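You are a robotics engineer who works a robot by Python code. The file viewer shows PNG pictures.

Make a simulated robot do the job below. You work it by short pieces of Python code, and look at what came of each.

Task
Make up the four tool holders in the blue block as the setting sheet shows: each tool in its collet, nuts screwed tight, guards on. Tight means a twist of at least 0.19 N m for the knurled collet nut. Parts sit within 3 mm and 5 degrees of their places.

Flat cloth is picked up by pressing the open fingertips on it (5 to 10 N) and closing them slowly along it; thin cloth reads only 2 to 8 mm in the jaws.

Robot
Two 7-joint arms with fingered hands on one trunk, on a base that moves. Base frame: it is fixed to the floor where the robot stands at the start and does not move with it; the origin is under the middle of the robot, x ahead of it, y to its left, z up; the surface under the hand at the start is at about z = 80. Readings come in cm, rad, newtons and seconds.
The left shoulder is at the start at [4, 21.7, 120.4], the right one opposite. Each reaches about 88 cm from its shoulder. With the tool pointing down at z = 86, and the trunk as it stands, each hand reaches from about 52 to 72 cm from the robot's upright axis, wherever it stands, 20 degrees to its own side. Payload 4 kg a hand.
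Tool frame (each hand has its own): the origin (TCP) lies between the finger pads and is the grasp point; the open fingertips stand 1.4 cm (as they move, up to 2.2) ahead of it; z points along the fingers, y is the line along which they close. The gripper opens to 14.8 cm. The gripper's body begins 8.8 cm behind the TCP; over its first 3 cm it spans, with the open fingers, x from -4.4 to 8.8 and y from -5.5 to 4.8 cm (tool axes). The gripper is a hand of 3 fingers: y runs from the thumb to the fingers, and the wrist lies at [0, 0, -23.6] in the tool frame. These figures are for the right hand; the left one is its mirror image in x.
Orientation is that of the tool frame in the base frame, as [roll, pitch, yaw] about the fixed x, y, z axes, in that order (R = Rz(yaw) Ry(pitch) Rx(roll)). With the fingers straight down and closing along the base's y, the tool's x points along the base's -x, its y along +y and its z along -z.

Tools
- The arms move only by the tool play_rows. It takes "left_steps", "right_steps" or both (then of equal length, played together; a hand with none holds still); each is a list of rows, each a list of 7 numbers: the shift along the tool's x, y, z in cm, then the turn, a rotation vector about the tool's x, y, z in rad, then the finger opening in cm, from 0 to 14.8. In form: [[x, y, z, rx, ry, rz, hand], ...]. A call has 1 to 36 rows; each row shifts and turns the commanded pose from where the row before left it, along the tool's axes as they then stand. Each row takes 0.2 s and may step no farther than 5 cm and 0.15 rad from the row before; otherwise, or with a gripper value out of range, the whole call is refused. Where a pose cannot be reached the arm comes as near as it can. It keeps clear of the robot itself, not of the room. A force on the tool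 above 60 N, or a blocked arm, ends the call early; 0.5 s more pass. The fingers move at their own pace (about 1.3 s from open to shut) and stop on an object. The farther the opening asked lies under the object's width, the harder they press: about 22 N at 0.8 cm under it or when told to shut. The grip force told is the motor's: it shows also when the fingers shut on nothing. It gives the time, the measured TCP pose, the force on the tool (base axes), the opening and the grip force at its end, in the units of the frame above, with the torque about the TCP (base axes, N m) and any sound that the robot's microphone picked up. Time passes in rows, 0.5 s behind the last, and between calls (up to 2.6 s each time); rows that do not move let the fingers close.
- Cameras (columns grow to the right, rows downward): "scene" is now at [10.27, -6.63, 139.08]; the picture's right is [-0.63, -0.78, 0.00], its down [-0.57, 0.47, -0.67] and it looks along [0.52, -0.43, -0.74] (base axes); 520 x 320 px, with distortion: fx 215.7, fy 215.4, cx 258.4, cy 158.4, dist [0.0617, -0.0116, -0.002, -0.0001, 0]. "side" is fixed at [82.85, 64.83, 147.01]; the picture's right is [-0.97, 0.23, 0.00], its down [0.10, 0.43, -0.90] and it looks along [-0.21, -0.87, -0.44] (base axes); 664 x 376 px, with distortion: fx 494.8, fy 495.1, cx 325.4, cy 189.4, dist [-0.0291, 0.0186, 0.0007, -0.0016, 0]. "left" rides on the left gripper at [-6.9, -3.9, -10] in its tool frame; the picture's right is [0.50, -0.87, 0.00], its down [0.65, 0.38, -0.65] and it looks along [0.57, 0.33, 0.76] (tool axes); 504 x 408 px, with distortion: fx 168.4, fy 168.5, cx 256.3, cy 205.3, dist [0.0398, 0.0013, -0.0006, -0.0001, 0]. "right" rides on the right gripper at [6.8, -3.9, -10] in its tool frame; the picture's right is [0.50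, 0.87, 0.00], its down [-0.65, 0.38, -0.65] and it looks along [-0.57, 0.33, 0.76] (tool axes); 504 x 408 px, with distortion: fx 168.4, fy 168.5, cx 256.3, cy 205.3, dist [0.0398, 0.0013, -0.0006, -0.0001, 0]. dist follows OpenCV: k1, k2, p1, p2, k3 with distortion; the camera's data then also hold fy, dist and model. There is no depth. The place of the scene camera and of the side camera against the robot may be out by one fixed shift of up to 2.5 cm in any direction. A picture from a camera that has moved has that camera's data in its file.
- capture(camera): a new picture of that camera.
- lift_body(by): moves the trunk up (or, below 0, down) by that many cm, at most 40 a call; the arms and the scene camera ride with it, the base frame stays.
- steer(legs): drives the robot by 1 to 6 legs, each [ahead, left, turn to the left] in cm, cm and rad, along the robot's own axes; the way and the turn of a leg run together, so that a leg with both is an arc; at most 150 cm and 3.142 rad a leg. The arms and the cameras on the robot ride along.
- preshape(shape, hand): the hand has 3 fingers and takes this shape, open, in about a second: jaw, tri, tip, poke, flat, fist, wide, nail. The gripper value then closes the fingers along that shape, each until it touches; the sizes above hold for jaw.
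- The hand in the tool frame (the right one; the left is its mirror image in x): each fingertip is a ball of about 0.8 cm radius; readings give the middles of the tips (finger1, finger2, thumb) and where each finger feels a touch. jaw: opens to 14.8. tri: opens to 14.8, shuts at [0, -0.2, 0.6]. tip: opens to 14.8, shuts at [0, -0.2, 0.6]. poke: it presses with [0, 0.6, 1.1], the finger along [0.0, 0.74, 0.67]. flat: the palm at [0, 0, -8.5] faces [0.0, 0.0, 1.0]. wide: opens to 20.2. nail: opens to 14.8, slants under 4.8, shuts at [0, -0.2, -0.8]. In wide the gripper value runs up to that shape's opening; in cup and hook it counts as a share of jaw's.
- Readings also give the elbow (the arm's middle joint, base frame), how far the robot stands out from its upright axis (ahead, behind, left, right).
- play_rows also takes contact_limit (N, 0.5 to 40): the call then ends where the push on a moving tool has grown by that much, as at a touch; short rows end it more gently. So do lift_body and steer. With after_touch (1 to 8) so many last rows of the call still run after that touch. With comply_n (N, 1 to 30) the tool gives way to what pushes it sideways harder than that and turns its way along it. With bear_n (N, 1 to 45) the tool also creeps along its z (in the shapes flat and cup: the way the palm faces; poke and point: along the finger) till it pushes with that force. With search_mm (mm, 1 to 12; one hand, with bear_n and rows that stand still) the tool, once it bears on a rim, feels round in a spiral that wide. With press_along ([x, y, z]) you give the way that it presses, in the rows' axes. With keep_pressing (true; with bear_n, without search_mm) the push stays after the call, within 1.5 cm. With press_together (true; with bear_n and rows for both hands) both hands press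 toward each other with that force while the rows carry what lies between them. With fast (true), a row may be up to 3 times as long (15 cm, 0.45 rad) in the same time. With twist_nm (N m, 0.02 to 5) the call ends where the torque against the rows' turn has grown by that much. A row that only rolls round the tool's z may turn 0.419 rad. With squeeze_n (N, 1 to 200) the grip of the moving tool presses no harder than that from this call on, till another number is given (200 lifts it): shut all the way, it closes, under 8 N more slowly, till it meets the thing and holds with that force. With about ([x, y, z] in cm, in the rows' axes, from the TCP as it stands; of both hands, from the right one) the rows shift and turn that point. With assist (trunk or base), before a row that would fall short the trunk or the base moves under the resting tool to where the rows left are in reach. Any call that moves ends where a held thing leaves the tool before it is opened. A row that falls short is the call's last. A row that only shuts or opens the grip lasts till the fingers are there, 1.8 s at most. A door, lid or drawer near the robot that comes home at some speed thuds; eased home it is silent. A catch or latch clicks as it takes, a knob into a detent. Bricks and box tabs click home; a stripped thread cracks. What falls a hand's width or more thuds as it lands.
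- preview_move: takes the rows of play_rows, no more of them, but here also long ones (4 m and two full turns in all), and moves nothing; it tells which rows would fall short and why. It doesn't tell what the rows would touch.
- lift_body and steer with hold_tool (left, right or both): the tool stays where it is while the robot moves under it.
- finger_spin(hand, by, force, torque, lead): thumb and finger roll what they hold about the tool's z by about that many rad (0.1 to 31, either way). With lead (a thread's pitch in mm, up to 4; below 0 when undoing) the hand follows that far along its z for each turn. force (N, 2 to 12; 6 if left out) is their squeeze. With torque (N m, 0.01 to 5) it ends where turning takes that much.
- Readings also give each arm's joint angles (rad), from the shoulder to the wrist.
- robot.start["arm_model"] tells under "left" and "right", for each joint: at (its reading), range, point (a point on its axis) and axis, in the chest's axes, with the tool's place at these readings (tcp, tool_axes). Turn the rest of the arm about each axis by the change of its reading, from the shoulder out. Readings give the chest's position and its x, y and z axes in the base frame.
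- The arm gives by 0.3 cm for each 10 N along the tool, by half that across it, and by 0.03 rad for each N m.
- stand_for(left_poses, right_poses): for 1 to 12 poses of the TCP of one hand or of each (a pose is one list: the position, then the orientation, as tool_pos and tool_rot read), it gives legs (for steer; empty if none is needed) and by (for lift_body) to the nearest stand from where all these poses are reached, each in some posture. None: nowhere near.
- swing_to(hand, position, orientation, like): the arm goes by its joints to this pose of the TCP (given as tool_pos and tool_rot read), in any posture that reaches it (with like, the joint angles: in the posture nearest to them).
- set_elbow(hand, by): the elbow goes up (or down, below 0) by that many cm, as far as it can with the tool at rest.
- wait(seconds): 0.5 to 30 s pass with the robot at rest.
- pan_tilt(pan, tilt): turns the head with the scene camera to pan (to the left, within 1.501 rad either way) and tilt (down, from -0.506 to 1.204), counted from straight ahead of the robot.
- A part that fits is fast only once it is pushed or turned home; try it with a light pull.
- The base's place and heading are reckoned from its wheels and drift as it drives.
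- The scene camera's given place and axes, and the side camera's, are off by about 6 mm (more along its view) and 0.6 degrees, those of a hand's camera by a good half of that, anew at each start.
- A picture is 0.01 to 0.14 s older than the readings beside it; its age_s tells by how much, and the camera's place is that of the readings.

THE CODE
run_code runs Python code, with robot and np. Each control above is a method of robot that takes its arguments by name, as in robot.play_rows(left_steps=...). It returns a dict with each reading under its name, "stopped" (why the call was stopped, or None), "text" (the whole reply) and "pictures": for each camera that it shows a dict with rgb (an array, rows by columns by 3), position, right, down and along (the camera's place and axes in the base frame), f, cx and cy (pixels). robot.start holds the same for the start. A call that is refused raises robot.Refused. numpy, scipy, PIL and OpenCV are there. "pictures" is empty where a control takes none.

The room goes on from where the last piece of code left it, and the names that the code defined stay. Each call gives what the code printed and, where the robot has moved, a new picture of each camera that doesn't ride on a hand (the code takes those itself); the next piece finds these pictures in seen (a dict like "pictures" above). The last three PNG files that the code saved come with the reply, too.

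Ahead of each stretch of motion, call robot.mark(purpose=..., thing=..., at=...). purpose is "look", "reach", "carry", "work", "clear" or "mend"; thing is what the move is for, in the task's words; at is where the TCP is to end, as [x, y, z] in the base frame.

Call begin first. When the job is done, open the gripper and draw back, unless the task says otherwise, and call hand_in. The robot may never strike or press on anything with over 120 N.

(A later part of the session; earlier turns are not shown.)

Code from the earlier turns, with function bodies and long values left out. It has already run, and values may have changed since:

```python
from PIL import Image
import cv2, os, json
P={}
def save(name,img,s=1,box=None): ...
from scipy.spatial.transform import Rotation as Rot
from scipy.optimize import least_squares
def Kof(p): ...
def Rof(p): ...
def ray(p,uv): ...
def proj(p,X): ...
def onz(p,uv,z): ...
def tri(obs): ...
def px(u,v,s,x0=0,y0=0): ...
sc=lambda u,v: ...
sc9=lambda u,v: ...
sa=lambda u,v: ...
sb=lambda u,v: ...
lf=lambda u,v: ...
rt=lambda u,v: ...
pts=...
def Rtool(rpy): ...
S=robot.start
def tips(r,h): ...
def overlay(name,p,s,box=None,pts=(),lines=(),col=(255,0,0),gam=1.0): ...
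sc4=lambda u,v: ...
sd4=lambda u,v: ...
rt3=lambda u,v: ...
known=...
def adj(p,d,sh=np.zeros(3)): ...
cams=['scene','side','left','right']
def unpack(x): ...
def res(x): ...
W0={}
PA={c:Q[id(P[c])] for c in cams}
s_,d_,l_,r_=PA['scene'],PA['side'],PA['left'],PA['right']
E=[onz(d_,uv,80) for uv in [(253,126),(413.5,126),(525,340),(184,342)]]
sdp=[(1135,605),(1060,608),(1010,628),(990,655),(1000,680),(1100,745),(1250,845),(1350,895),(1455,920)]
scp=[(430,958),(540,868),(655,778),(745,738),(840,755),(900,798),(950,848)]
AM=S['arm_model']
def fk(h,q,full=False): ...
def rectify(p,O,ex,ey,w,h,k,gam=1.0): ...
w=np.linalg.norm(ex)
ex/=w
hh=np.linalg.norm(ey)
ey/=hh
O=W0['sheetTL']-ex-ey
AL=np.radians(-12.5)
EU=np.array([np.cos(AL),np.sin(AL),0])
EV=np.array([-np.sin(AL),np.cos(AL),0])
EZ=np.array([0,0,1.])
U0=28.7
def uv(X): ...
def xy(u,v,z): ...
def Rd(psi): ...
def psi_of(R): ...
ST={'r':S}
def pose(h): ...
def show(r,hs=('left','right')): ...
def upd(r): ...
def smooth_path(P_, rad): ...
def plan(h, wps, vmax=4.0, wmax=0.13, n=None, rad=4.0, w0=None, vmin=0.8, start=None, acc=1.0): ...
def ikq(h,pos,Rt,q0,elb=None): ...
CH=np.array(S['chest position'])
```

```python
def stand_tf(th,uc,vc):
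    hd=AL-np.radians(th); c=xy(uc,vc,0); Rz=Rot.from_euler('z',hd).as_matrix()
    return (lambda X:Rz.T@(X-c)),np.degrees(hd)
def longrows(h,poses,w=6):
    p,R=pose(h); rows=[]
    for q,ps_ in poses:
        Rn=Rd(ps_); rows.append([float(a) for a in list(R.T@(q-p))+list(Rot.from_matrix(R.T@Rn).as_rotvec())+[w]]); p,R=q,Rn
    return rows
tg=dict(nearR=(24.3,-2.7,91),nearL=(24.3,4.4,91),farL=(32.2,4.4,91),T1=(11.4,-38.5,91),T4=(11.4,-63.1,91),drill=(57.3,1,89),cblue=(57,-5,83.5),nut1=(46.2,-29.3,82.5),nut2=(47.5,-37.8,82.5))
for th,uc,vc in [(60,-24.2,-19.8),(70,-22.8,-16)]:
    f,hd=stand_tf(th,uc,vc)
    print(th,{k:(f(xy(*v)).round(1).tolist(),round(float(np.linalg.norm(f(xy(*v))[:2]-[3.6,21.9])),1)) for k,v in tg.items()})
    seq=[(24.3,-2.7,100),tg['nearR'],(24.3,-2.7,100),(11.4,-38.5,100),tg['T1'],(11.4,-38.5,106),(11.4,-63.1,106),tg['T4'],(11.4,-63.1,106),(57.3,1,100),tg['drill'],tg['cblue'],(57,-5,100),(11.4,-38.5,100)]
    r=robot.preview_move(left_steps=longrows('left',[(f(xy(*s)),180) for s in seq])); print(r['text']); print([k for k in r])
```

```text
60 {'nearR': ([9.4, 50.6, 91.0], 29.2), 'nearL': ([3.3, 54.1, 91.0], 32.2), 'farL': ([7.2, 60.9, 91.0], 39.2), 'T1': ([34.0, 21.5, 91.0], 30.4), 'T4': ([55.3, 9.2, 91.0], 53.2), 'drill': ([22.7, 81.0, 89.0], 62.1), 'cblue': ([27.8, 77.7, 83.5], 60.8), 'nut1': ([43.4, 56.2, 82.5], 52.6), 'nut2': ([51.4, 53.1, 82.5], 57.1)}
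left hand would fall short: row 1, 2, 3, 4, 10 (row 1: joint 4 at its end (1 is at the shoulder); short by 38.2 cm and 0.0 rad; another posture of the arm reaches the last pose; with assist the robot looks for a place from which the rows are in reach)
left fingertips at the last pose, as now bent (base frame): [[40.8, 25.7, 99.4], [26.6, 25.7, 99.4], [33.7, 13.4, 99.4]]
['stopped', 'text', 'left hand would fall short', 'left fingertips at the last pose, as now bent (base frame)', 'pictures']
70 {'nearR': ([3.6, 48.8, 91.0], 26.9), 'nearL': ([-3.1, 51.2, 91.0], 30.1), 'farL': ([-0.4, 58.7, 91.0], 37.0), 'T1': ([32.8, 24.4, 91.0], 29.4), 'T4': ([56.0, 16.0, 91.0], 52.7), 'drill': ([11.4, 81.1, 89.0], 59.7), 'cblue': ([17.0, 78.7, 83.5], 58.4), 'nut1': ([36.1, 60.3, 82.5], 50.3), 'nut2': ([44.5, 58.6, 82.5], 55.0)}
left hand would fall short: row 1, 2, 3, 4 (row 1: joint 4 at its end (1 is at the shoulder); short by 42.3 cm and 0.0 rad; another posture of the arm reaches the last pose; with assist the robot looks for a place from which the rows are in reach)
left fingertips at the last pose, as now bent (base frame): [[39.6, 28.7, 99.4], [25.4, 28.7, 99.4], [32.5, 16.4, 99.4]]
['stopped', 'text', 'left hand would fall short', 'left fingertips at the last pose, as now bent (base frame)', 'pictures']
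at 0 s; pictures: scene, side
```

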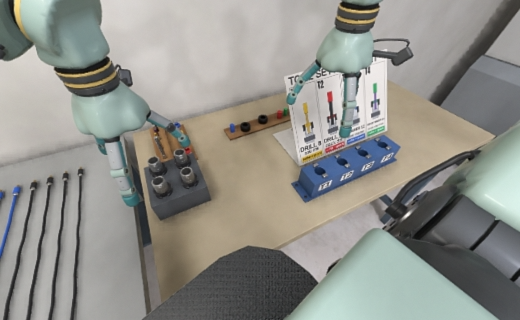

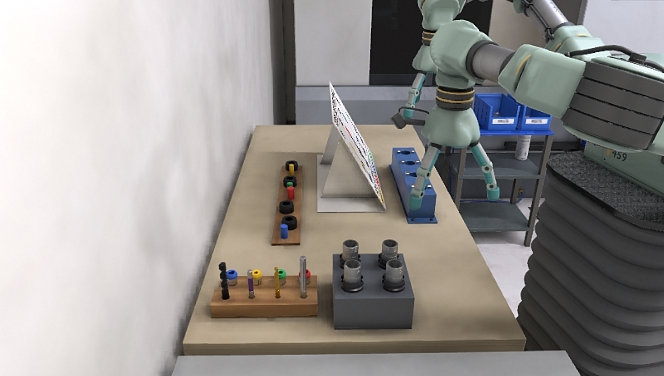

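```python
SH=np.array([3.9,21.7])
def arc(a,b,z,rmin=36,step=25):
    da,db=a[:2]-SH,b[:2]-SH; aa,ab=np.arctan2(da[1],da[0]),np.arctan2(db[1],db[0]); ra,rb=np.linalg.norm(da),np.linalg.norm(db)
    n=int(np.ceil(abs(np.degrees(ab-aa))/step)); out=[]
    for i in range(1,n):
        t=i/n; r=max(rmin,ra+(rb-ra)*t); an=aa+(ab-aa)*t; out.append(np.array([SH[0]+r*np.cos(an),SH[1]+r*np.sin(an),z]))
    return out
def up(X,z): X=np.array(X,float); X[2]=z; return X
for th,uc,vc in [(60,-24.2,-19.8),(65,-23.6,-19),(55,-24.8,-21)]:
    f,hd=stand_tf(th,uc,vc); G={k:f(xy(*v)) for k,v in tg.items()}
    p0=pose('left')[0]
    seq=arc(p0,G['nearR'],104)+[up(G['nearR'],100),G['nearR'],up(G['nearR'],100)]+arc(G['nearR'],G['T1'],100)+[up(G['T1'],100),G['T1'],up(G['T1'],106),up(G['T4'],106),G['T4'],up(G['T4'],106)]
    print(th,len(seq),[np.round(s).tolist() for s in seq])
    r=robot.preview_move(left_steps=longrows('left',[(s,180) for s in seq])); print(r['text'].split('left fingertips')[0])
    seq=arc(p0,G['drill'],104)+[up(G['drill'],103),G['drill'],G['cblue'],up(G['cblue'],100),up(G['nut2'],100),G['nut2']]
    r=robot.preview_move(left_steps=longrows('left',[(s,200) for s in seq])); print(len(seq),r['text'].split('left fingertips')[0])
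```

```text
60 16 [[49.0, 12.0, 104.0], [45.0, 30.0, 104.0], [35.0, 43.0, 104.0], [24.0, 52.0, 104.0], [9.0, 51.0, 100.0], [9.0, 51.0, 91.0], [9.0, 51.0, 100.0], [22.0, 53.0, 100.0], [32.0, 45.0, 100.0], [38.0, 34.0, 100.0], [34.0, 21.0, 100.0], [34.0, 21.0, 91.0], [34.0, 21.0, 106.0], [55.0, 9.0, 106.0], [55.0, 9.0, 91.0], [55.0, 9.0, 106.0]]
every row is in reach

10 every row is in reach

65 16 [[49.0, 14.0, 104.0], [44.0, 32.0, 104.0], [33.0, 45.0, 104.0], [20.0, 54.0, 104.0], [5.0, 50.0, 100.0], [5.0, 50.0, 91.0], [5.0, 50.0, 100.0], [19.0, 55.0, 100.0], [29.0, 47.0, 100.0], [37.0, 37.0, 100.0], [32.0, 23.0, 100.0], [32.0, 23.0, 91.0], [32.0, 23.0, 106.0], [55.0, 13.0, 106.0], [55.0, 13.0, 91.0], [55.0, 13.0, 106.0]]
every row is in reach

10 every row is in reach

55 16 [[49.0, 11.0, 104.0], [46.0, 28.0, 104.0], [37.0, 41.0, 104.0], [27.0, 50.0, 104.0], [13.0, 51.0, 100.0], [13.0, 51.0, 91.0], [13.0, 51.0, 100.0], [25.0, 51.0, 100.0], [34.0, 42.0, 100.0], [39.0, 31.0, 100.0], [35.0, 20.0, 100.0], [35.0, 20.0, 91.0], [35.0, 20.0, 106.0], [55.0, 6.0, 106.0], [55.0, 6.0, 91.0], [55.0, 6.0, 106.0]]
every row is in reach

10 every row is in reach
at 0 s; pictures: scene, side
```

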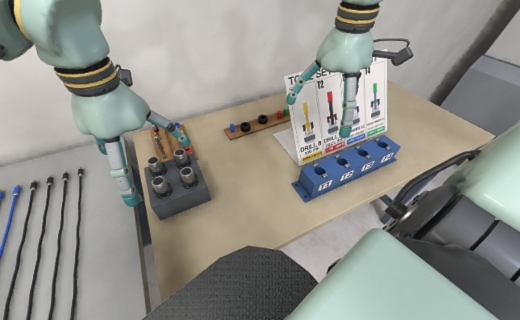

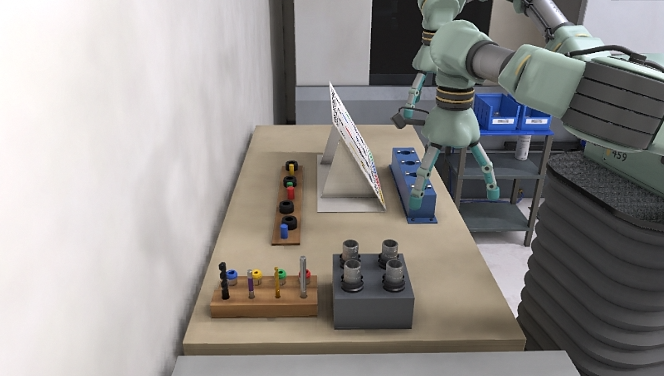

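```python
PIC={}
def cap(c,tag=None):
    r=upd(robot.capture(camera=c)); p=dict(r['pictures'][c]); p['cam']=c
    rr=ST['r']
    if c in('left','right'): p['tp'],p['tR']=pose(c)
    p['odo']=rr['robot x, y, heading']
    if tag: PIC[tag]=p
    return p
for c in P: P[c]['cam']=c
P['left']['tp'],P['left']['tR']=pose('left'); PIC['l0']=P['left']
D=xy(-28.9,-24,0); print(D)
robot.mark(purpose='reach',thing='tool holder',at=[45.0,-6.4,108.1])
r=upd(robot.steer(legs=[[float(D[0]),float(D[1]),0],[0,0,float(AL-np.radians(40))]],hold_tool='left')); show(r); print(r['robot x, y, heading'],r['chest position'])
robot.mark(purpose='look',thing='blue block',at=list(map(float,r['left_tool_pos'])))
r=upd(robot.pan_tilt(pan=0.4,tilt=0.88)); print(r['head pan, tilt'])
p=cap('left','l1'); save('a.png',p['rgb'],2.5)
```

```text
[ -5.39  -23.388   0.   ]
t 13.0 stopped: None
left pos [45.71, -8.72, 108.06] psi 177.2 tilt [-0.12 -0.14] F [0.0, -0.1, -0.3] M [-0.04, 0.0, -0.03] w 14.79 g 0.1
   q [1.873, 1.969, -1.293, 2.272, -2.592, 2.876, -1.597] elbow [36.93, 14.04, 117.63] tips [[-7.09, 4.13, 0.59], [7.08, 4.06, 0.58], [-0.02, -8.19, 0.65]]
right pos [-23.18, -73.9, 111.29] psi 124.3 tilt [0.06 0.18] F [0.2, 0.0, -0.5] M [-0.02, -0.01, 0.01] w 14.81 g 0.0
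   q [0.061, 2.122, -0.009, 2.108, -1.536, 1.609, 1.55] elbow [-45.94, -58.04, 139.48] tips [[7.15, 4.18, 0.64], [-7.11, 4.15, 0.58], [-0.01, -8.23, 0.51]]
[-5.64, -23.51, -0.977] [-5.57, -23.71, 120.33]
[0.398, 0.88]
at 15 s; pictures: scene, side, a.png
```

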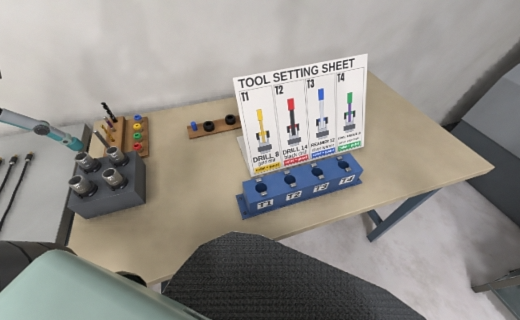

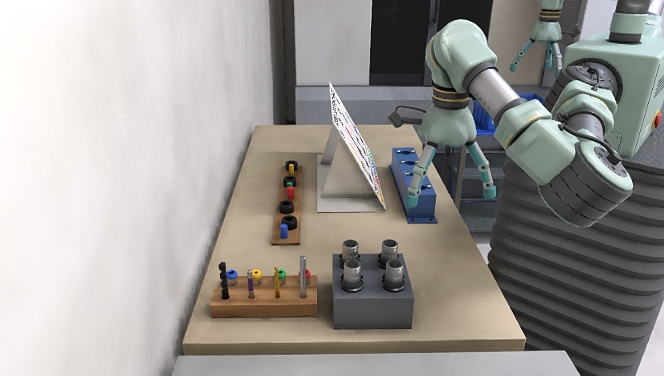

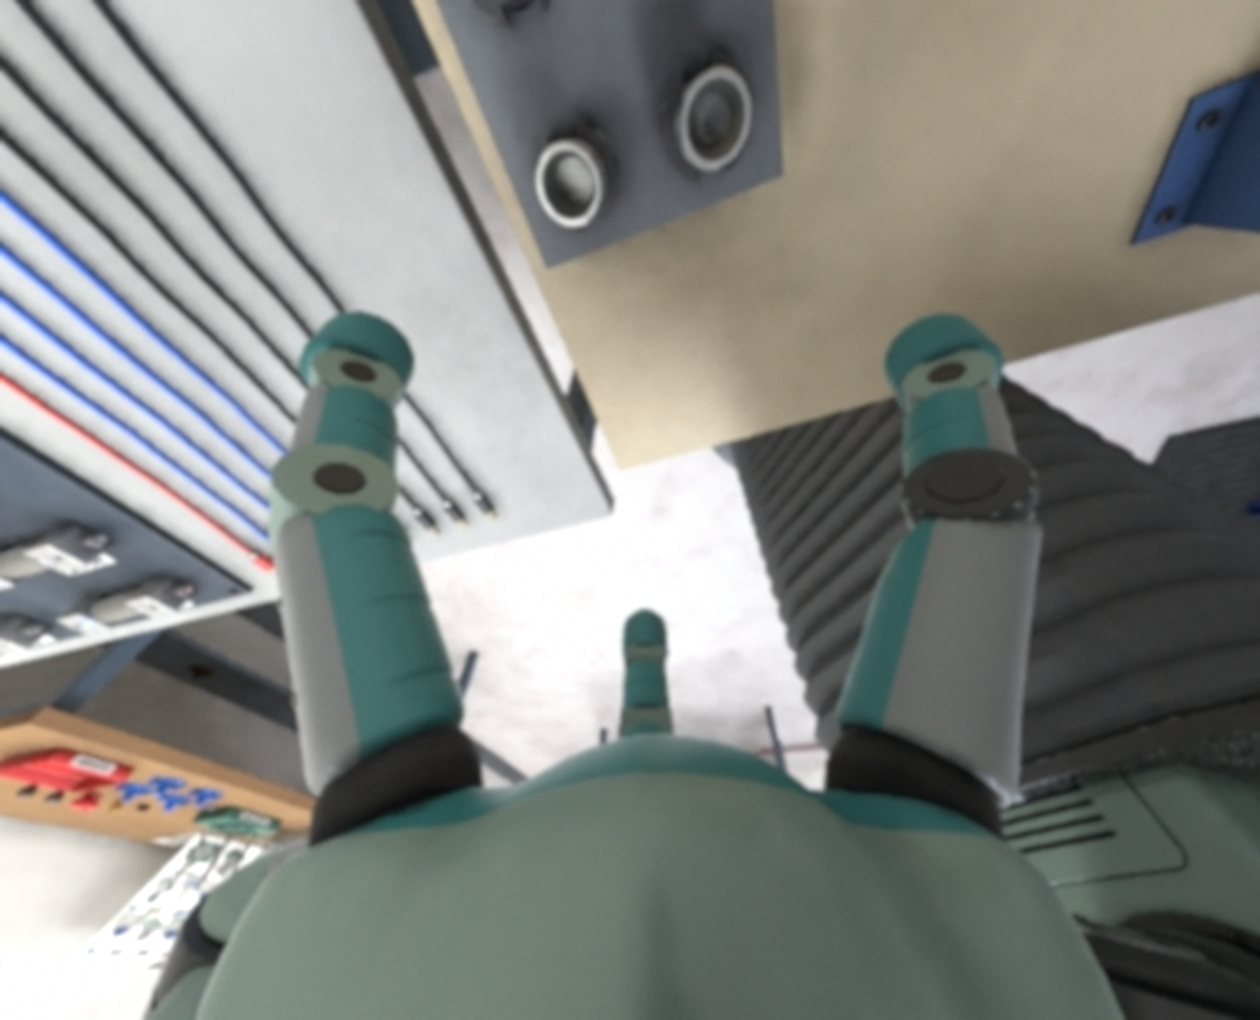

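```python
p=cap('scene','s1'); PIC['d1']=cap('side')
save('a.png',p['rgb'],9,(225,45,380,225))
save('b.png',p['rgb'],8,(60,90,245,225))
save('c.png',(255*(PIC['l1']['rgb']/255.)**.7).astype(np.uint8),10,(185,0,325,115))
```

```text
at 15 s; pictures: a.png, b.png, c.png
```

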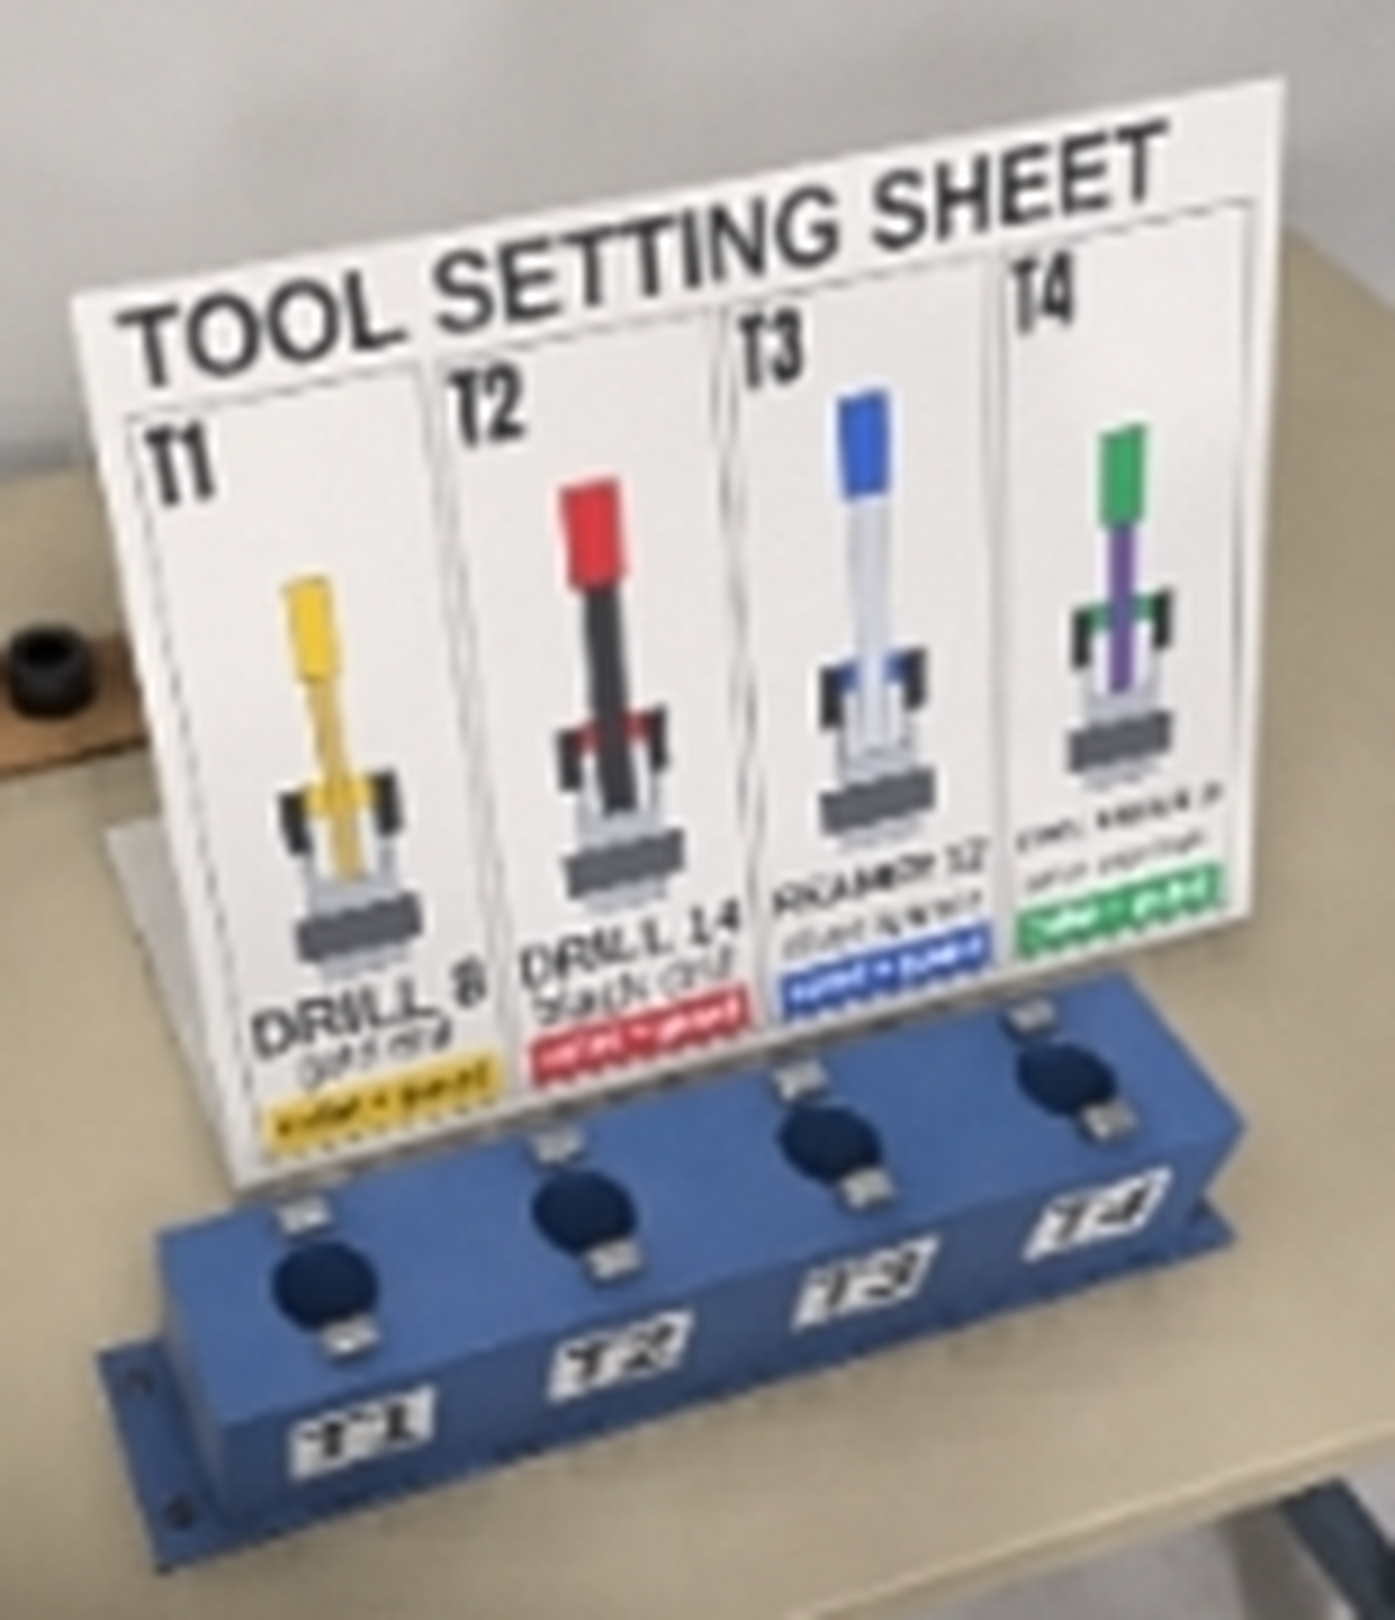

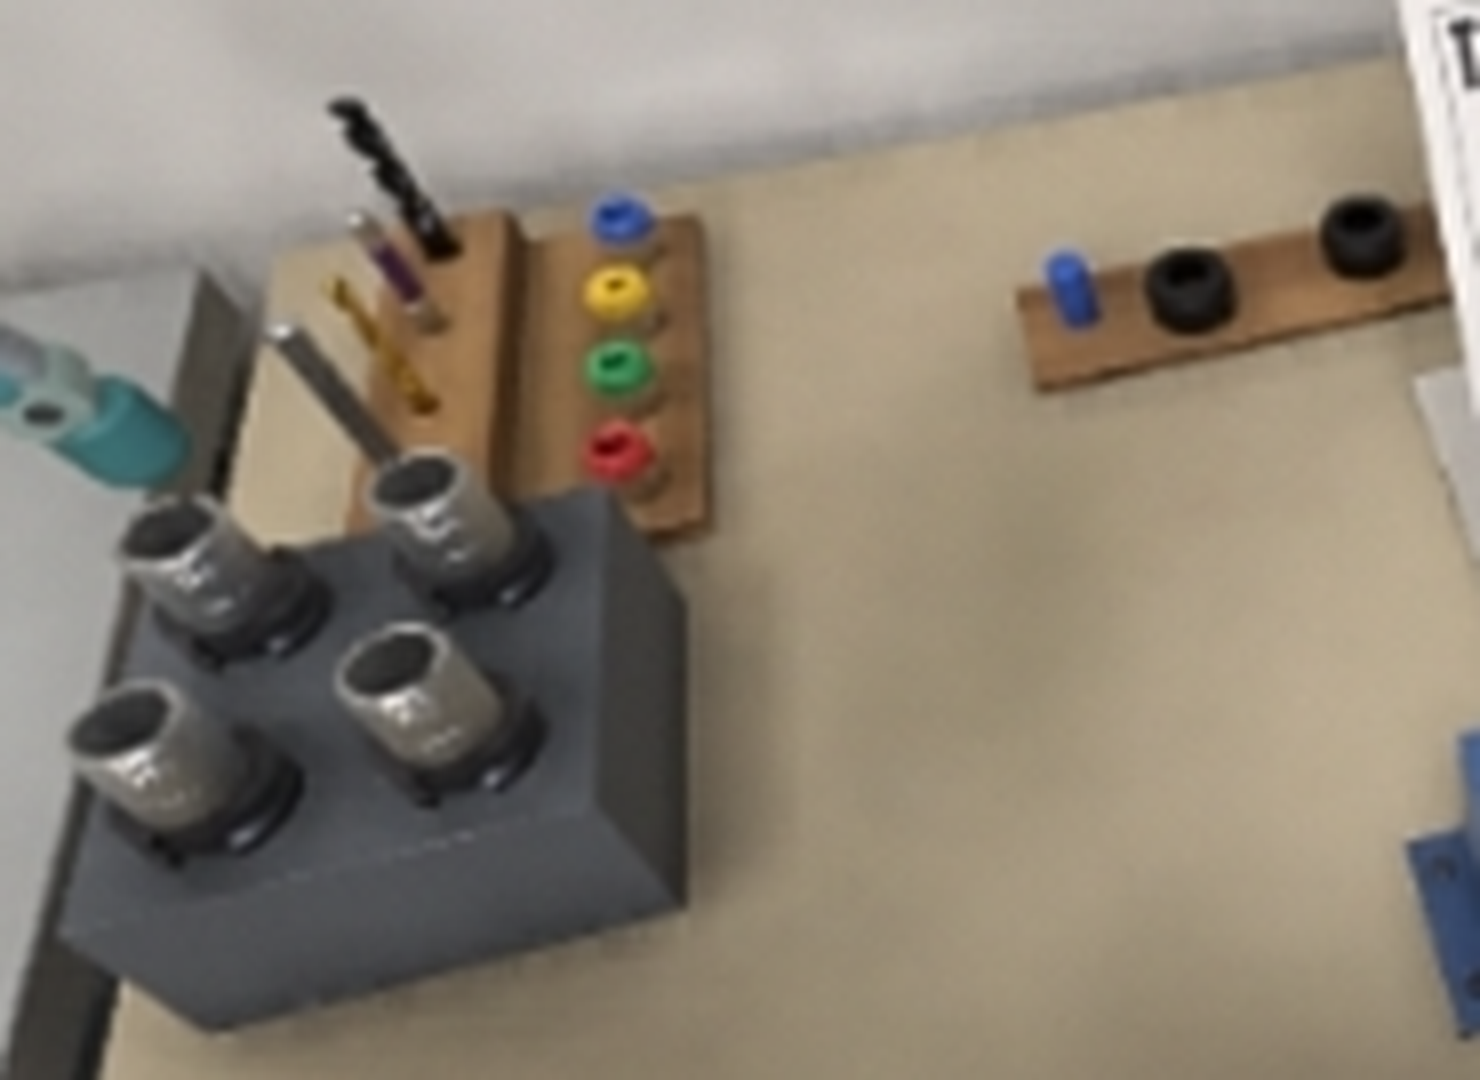

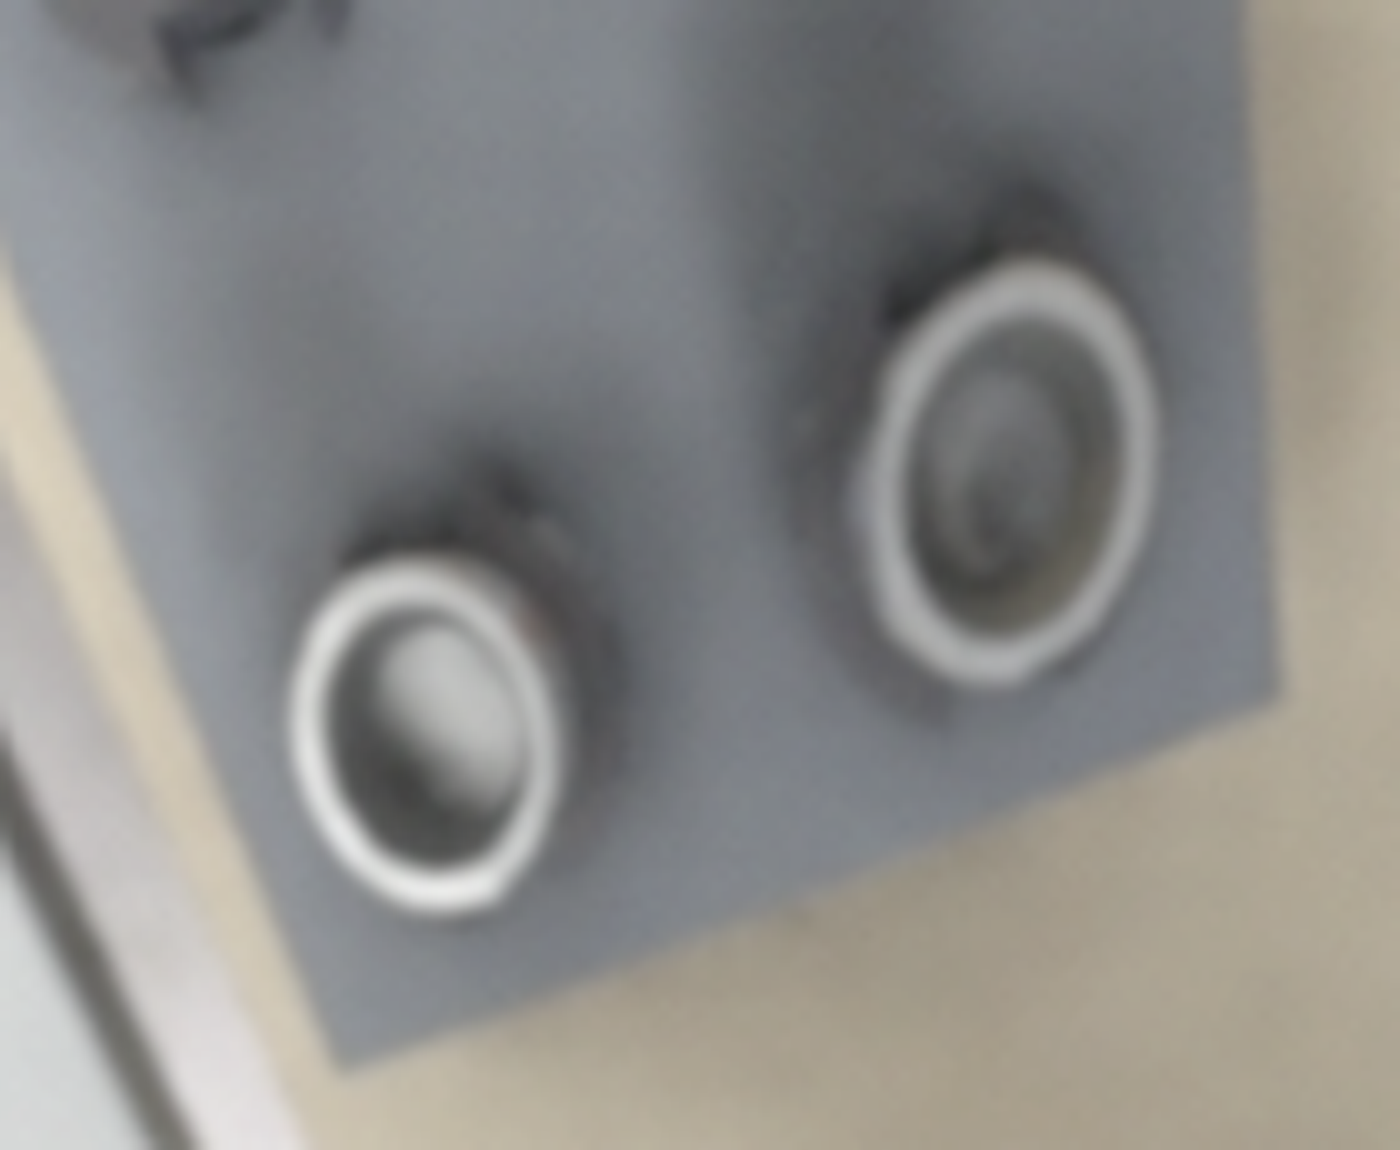

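```python
print(PIC['d1']['position'],PIC['d1']['along'])
for c in P: P[c]['stand']=0
PIC['d1']['stand']=0; PIC['s1']['stand']=1; PIC['l1']['stand']=1
CUR={'stand':1}
def cap(c,tag=None):
    r=upd(robot.capture(camera=c)); p=dict(r['pictures'][c]); p['cam']=c
    if c in('left','right'): p['tp'],p['tR']=pose(c)
    p['stand']=0 if c=='side' else CUR['stand']
    if tag: PIC[tag]=p
    return p
CAL=dict(sh=np.array([0.09,0.2,-1.26]),scene=np.zeros(6),side=np.zeros(6),left=np.zeros(6),right=np.zeros(6),st={0:np.zeros(3),1:np.array([0,0,.05])})
def o2w(X,st,cal=None):
    t=(cal or CAL)['st'][st]; return np.array(X,float)@Rot.from_euler('z',t[2]).as_matrix().T+[t[0],t[1],0]
def w2o(X,st=None,cal=None):
    t=(cal or CAL)['st'][CUR['stand'] if st is None else st]; return (np.array(X,float)-[t[0],t[1],0])@Rot.from_euler('z',t[2]).as_matrix()
def cal_pic(p,cal=None,world=True):
    cal=cal or CAL; d=cal[p['cam']]; R=Rof(p); q=dict(p)
    pos=np.array(p['position'],float)+R@d[:3]+(cal['sh'] if p['cam'] in('scene','side') else 0); R=R@Rot.from_rotvec(d[3:]).as_matrix()
    t=cal['st'][p['stand']]; Rz=Rot.from_euler('z',t[2]).as_matrix()
    pos=Rz@pos+[t[0],t[1],0]; R=Rz@R
    if not world:
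        t=cal['st'][CUR['stand']]; Rz=Rot.from_euler('z',t[2]).as_matrix(); pos=Rz.T@(pos-[t[0],t[1],0]); R=Rz.T@R
    q['position']=pos; q['right'],q['down'],q['along']=R.T; return q
OBS={k:list(v) for k,v in pts.items()}
OBS['greyNRtop']=OBS['greyNRtop'][:2]
def add(n,*o): OBS.setdefault(n,[]).extend(o)
a9=lambda u,v:(PIC['s1'],px(u,v,9,225,45)); b8=lambda u,v:(PIC['s1'],px(u,v,8,60,90)); c10=lambda u,v:(PIC['l1'],px(u,v,10,185,0)); l1=lambda u,v:(PIC['l1'],px(u,v,2.5))
add('T1',a9(325,1285));add('T2',a9(585,1212));add('T3',a9(829,1143));add('T4',a9(1067,1080))
add('sheetTL',a9(73,297));add('sheetTR',a9(1285,75));add('sheetBL',a9(238,1190))
add('blockcornerbottom',a9(157,1573),l1(1132,243));add('blockcornerbottom2',a9(95,1353))
add('H_nearL',b8(123,722),c10(426,737));add('H_nearR',b8(388,662),c10(1010,473));add('H_farL',b8(168,530));add('H_farR',b8(416,482))
add('greyNRtop',b8(597,803),c10(1285,697));add('greyNLtop',b8(60,935),c10(338,1078));add('greyNRbot',b8(688,905))
add('gblue',b8(1066,262));add('nut1',b8(1187,272));add('nut2',b8(1361,217));add('stripcorner',b8(1036,390))
add('cred',b8(612,445));add('cblue',b8(616,212));add('cgreen',b8(614,360),sa(518,284));add('cyellow',b8(614,284),sa(367,284))
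add('tblack',b8(345,104),sa(163,232));add('tviolet',b8(356,219),sa(328,275));add('tgold',b8(334,287),sa(487,258));add('treamer',b8(283,335),sa(648,195))
add('bblack',b8(441,247),sa(184,433));add('bviolet',b8(432,322),sa(340,428));add('bgold',b8(426,403),sa(497,426))
add('tabFL',l1(619,470),lf(625,465),(P['side'],np.array([525.3,339.5])))
KN=list(known)
W={}; PRI={}
def BA(verbose=True,free=None):
    names=list(OBS); sts=[s for s in CAL['st'] if s!=0]
    def unp(x):
        cal=dict(sh=x[:3],st={0:np.zeros(3)})
        for i,c in enumerate(cams): cal[c]=x[3+6*i:9+6*i]
        for i,s in enumerate(sts): cal['st'][s]=x[27+3*i:30+3*i]
        return cal,x[27+3*len(sts):].reshape(-1,3)
    pics={}
    for i,n in enumerate(names):
        for o in OBS[n]: pics.setdefault(id(o[0]),[o[0],[],[],[]]); e=pics[id(o[0])]; e[1].append(i); e[2].append(o[1]); e[3].append(o[2] if len(o)>2 else .5)
    def res(x):
        cal,X=unp(x); r=[cal['sh']/1.5]
        for i,c in enumerate(cams):
            k=1 if i<2 else .55; r+=[cal[c][:3]/(.45*k),cal[c][3:]/(.007*k)]
        for p,ii,uvs,sg in pics.values(): r.append(((proj(cal_pic(p,cal),X[ii])-np.array(uvs))/np.array(sg)[:,None]).ravel())
        for e in KN:
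            for p,uv_ in e[1]: r.append((proj(cal_pic(p,cal),e[0] if len(e)<3 else o2w(e[0],e[2],cal))[0]-uv_)/(1.3 if len(e)<4 else e[3]))
        for n,f in PRI.items(): r.append(np.atleast_1d(f(cal,dict(zip(names,X)))))
        return np.concatenate(r)
    x0=np.concatenate([CAL['sh']]+[CAL[c] for c in cams]+[CAL['st'][s] for s in sts]+[W[n] if n in W else tri([(cal_pic(o[0]),o[1]) for o in OBS[n]])[0] for n in names])
    so=least_squares(res,x0,loss='soft_l1',x_scale='jac'); cal,X=unp(so.x); CAL.update(cal)
    for n,Xn in zip(names,X):
        W[n]=Xn
        if verbose: print(n,uv(Xn).round(2),np.array([proj(cal_pic(o[0]),Xn)[0]-o[1] for o in OBS[n]]).round(1).tolist())
    print({k:v for k,v in CAL.items()})
BA()
print('base',uv(o2w([-5.64,-23.51,0],1)),np.degrees(-0.977+CAL['st'][1][2]-AL))
```

```text
[ 82.83  64.86 147.01] [-0.206 -0.875 -0.438]
T1 [ 11.44 -38.5   87.14] [[0.0, 0.2], [0.0, 0.0], [-0.0, -0.2]]
T2 [ 11.47 -46.86  87.28] [[-0.1, -0.2], [-0.0, -0.2], [0.2, 0.2], [-0.3, -0.3]]
T3 [ 11.37 -55.15  87.42] [[0.3, -0.2], [0.0, 0.2], [-0.2, 0.0]]
T4 [ 11.35 -63.56  87.42] [[0.4, 0.0], [-0.1, 0.1], [-0.2, -0.0]]
H_nearL [24.25  4.43 92.11] [[-0.0, -0.5], [0.3, 0.0], [0.0, -0.1], [0.3, -0.2], [0.0, 0.2], [-0.1, -0.1]]
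H_nearR [24.25 -2.66 92.2 ] [[-0.2, 0.1], [0.3, 0.1], [-0.2, -0.4], [0.5, 0.2], [0.2, 0.2], [0.3, 0.1]]
H_farL [32.16  4.45 92.14] [[-0.1, -0.9], [0.4, 0.3], [-0.2, 0.3], [0.2, 0.2]]
H_farR [32.15 -2.72 92.16] [[0.2, -0.7], [0.0, 0.3], [0.4, 0.1], [0.1, 0.1]]
gblue [ 47.25 -24.12  83.8 ] [[-0.3, 0.4], [0.1, -0.1], [-0.7, 0.1], [-0.1, 0.2]]
nut1 [ 46.25 -29.39  82.87] [[0.1, -0.0], [0.2, 0.4], [-0.1, 0.4], [0.2, -0.2]]
nut2 [ 47.57 -37.92  82.91] [[-0.0, 0.0], [0.0, 0.0], [0.0, -0.0]]
gred [ 46.89 -45.45  83.58] [[-0.0, 0.1], [-0.0, -0.0]]
ggreen [ 47.24 -48.6   83.69] [[0.0, -0.2], [0.1, 0.1]]
cred [41.55 -5.14 83.44] [[-0.6, 0.2], [0.0, -0.1], [-0.1, 0.3], [0.5, 0.3]]
cblue [57.03 -4.99 83.59] [[-0.6, 0.2], [0.1, 0.0], [-0.4, 0.2], [0.2, -0.0]]
blockcornerbottom [  7.33 -31.81  80.02] [[-0.1, 0.3], [0.1, -0.2], [-0.1, -0.5], [0.1, -0.2], [-0.0, 0.3]]
blockcornerbottom2 [ 15.28 -31.71  80.06] [[0.3, -0.1], [-0.2, -0.0], [-0.2, 0.2]]
sheetBL [ 20.21 -38.27  80.25] [[-0.0, 0.0], [-0.3, -0.0], [0.5, -0.2], [0.1, -0.5]]
sheetTL [ 35.05 -38.12 105.98] [[0.3, 0.7], [-0.3, -1.1], [-0.3, 0.2]]
greyNRtop [20.82 -6.51 87.08] [[-0.3, -0.0], [0.3, 0.2], [-0.2, 0.3], [-0.2, -0.1]]
greyNLtop [20.82  8.26 87.14] [[-0.0, -0.0], [0.2, 0.1], [0.0, 0.1], [-0.2, -0.1]]
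stripcorner [ 43.43 -21.5   80.2 ] [[-0.4, 0.5], [-0.3, -0.6], [0.3, -1.1], [0.1, -0.2]]
sheetTR [ 35.25 -79.61 106.08] [[-0.1, -0.3], [0.0, 0.1], [0.1, 0.1]]
greyNRbot [21.17 -6.37 79.7 ] [[-0.1, -0.6], [0.2, -0.0], [-0.8, -0.2]]
cgreen [46.59 -5.01 83.61] [[-0.1, 0.4], [-0.1, -0.1]]
cyellow [51.87 -4.94 83.64] [[0.0, -0.1], [0.0, 0.0]]
tblack [57.06  2.46 90.98] [[-0.0, 0.1], [-0.0, -0.0]]
tviolet [51.89  2.43 89.22] [[0.1, -0.5], [0.1, 0.2]]
tgold [46.75  2.4  89.84] [[0.0, -0.3], [0.1, 0.1]]
treamer [41.52  2.31 92.15] [[0.1, -0.7], [0.2, 0.2]]
bblack [57.09  2.6  83.12] [[-0.0, 0.3], [-0.1, -0.1]]
bviolet [51.92  2.53 83.22] [[-0.0, 0.1], [-0.0, -0.0]]
bgold [46.75  2.4  83.16] [[-0.0, 0.1], [-0.0, -0.0]]
tabFL [-0.39 11.07 79.19] [[0.9, 0.3], [-0.4, 0.1], [-0.2, 0.1]]
{'sh': array([ 0.077,  0.581, -1.484]), 'scene': array([-0.269, -0.365,  0.02 , -0.005,  0.001, -0.006]), 'side': array([ 0.199,  0.117,  0.384, -0.001, -0.004, -0.002]), 'left': array([-0.242, -0.145, -0.141,  0.004,  0.   , -0.003]), 'right': array([ 0.037,  0.041, -0.116, -0.001,  0.002,  0.001]), 'st': {0: array([0., 0., 0.]), 1: array([-0.985, -0.237,  0.042])}}
base [-29.011 -24.614   0.   ] -41.06765148984291
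at 15 s; pictures: none, as the robot has not moved
```

```python
def wpsi(ps): return ps-np.degrees(CAL['st'][CUR['stand']][2])
def go(wps,purpose=None,thing=None,prev=True,pk={},**kw):
    rows=plan('left',wps,**pk)
    if prev:
        t=robot.preview_move(left_steps=rows[:36])['text']
        if not t.startswith('every row'): print('PREVIEW:',t.split('left fingertips')[0]); return None
    assert len(rows)<=36,len(rows)
    if purpose: robot.mark(purpose=purpose,thing=thing,at=[float(round(a,2)) for a in wps[-1][:3]])
    r=upd(robot.play_rows(left_steps=rows,**kw)); print(len(rows),'rows'); show(r,('left',)); return r
def circ(c,r,n=48,a0=0,a1=360):
    a=np.radians(np.linspace(a0,a1,n)); return np.array(c)+r*np.stack([np.cos(a),np.sin(a),0*a],1)
PS=wpsi(167)
H=w2o(W['H_nearL'])
r=go([(H[0],H[1],102,PS,7),(H[0],H[1],97.5,PS,5.2)],'reach','tool holder',pk=dict(w0=14.8,vmax=2.5))
p=cap('left','l2')
overlay('a.png',cal_pic(p),3,None,lines=[circ(W[k],1.57) for k in ['H_nearL','H_nearR','H_farL','H_farR']],gam=.7)
```

```text
8 rows
t 17.6 stopped: None
left pos [53.34, -9.19, 97.6] psi 164.7 tilt [-0.01 -0.03] F [-0.2, -0.2, 0.4] M [-0.03, 0.02, 0.03] w 5.22 g 0.1
   q [1.824, 1.962, -1.688, 2.063, -2.33, 2.124, -1.489] elbow [37.43, 13.77, 116.75] tips [[-2.84, 1.73, 0.61], [2.93, 1.65, 0.58], [-0.02, -3.38, 0.55]]
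   left joints allow a turn about the tool's z of : [1.571, -4.887]
at 18 s; pictures: scene, side, a.png
```

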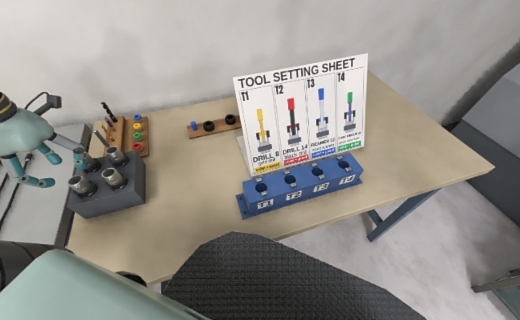

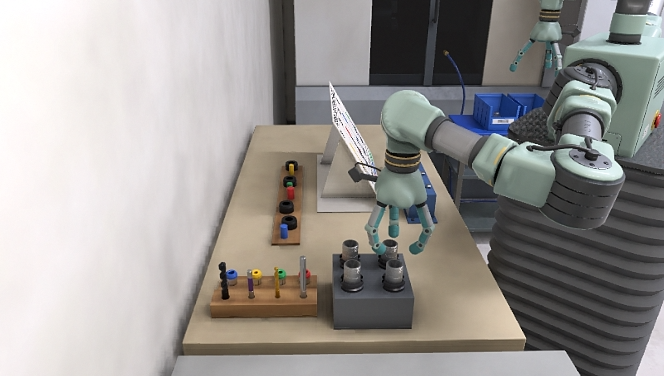

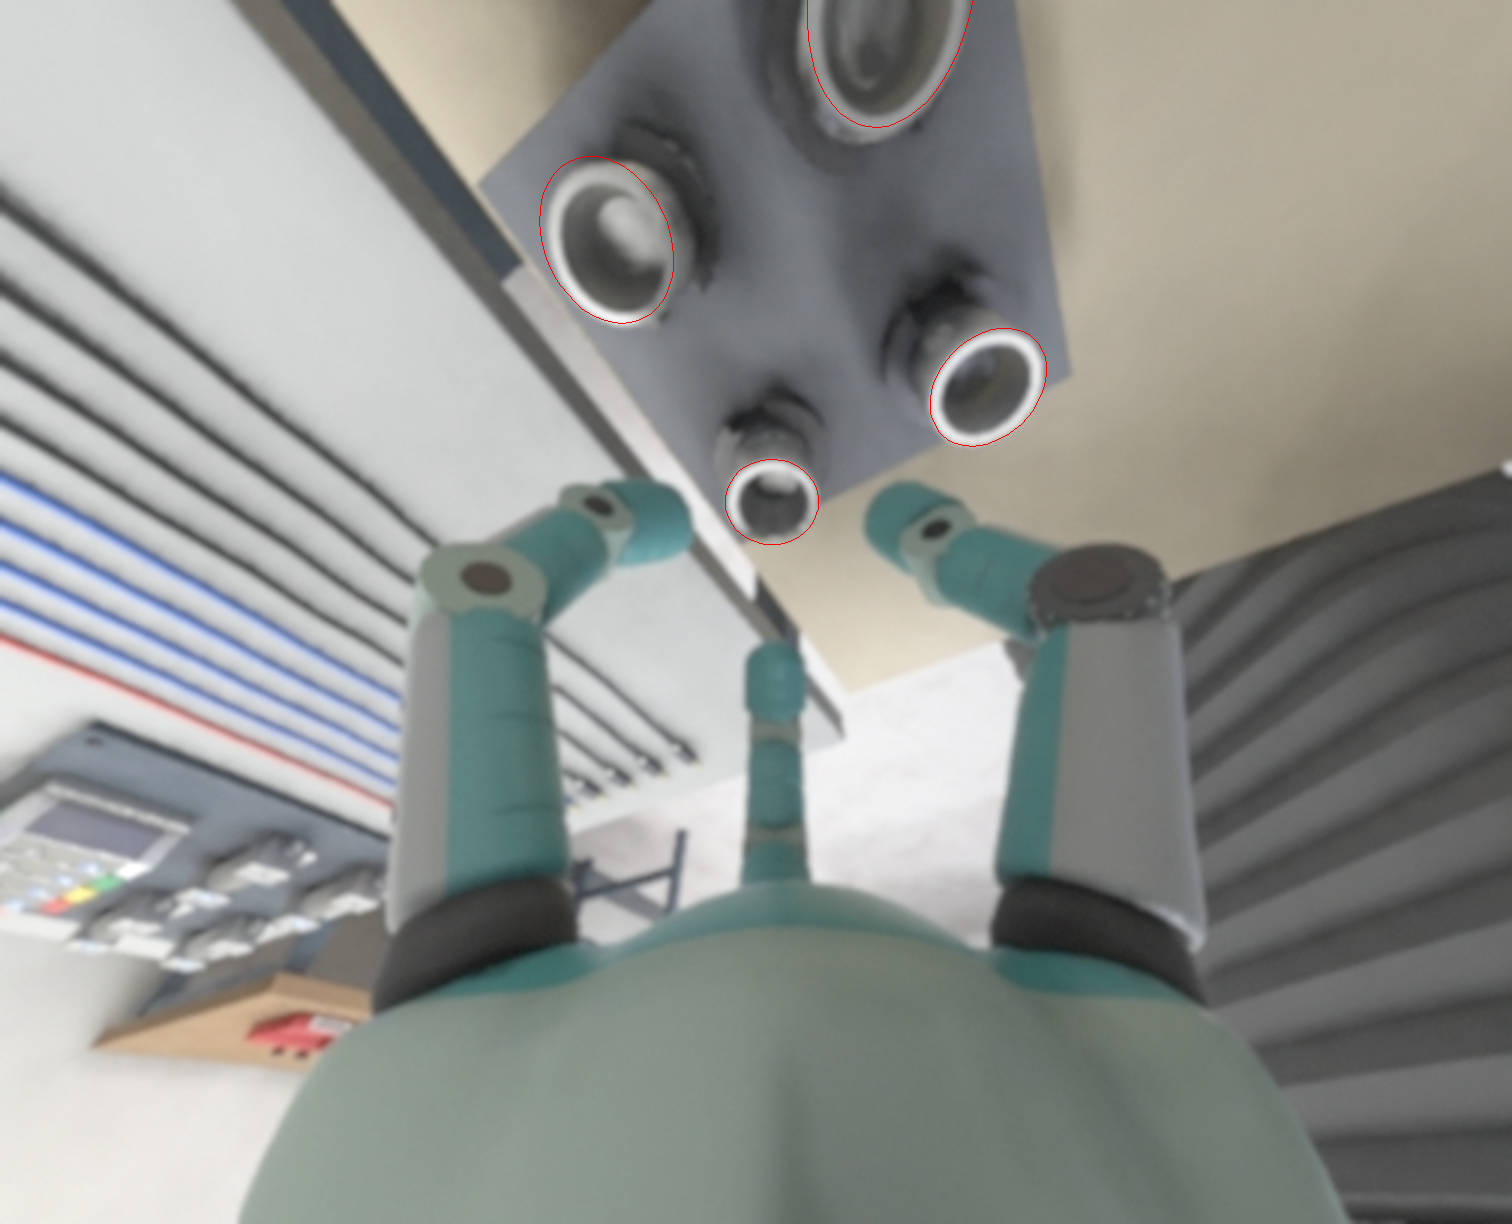

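```python
PIC['d2']=cap('side')
def flange_lines(c,z0=None,sl=0.0,rf=2.24,hw=0.6):
    c=np.array(c); z0=c[2]-5.0 if z0 is None else z0; L=[circ([c[0],c[1],z0+1.6],rf),circ([c[0],c[1],z0],rf)]
    return L
p=PIC['l2']
def enh(p,lo=0,hi=150,gam=.8):
    q=dict(p); q['rgb']=(255*np.clip((p['rgb'].astype(float)-lo)/(hi-lo),0,1)**gam).astype(np.uint8); return q
overlay('a.png',enh(cal_pic(p),10,170),7,(165,10,365,195))
overlay('b.png',enh(cal_pic(PIC['d2']),10,220),8,(330,150,450,300))
Image.fromarray(np.hstack([rectify(enh(cal_pic(q),10,170),xy(36,9,88.75),-EV,-EU,17,17,42) for q in [PIC['l2'],PIC['l1']]])).save('c.png')
```

```text
at 18 s; pictures: a.png, b.png, c.png
```

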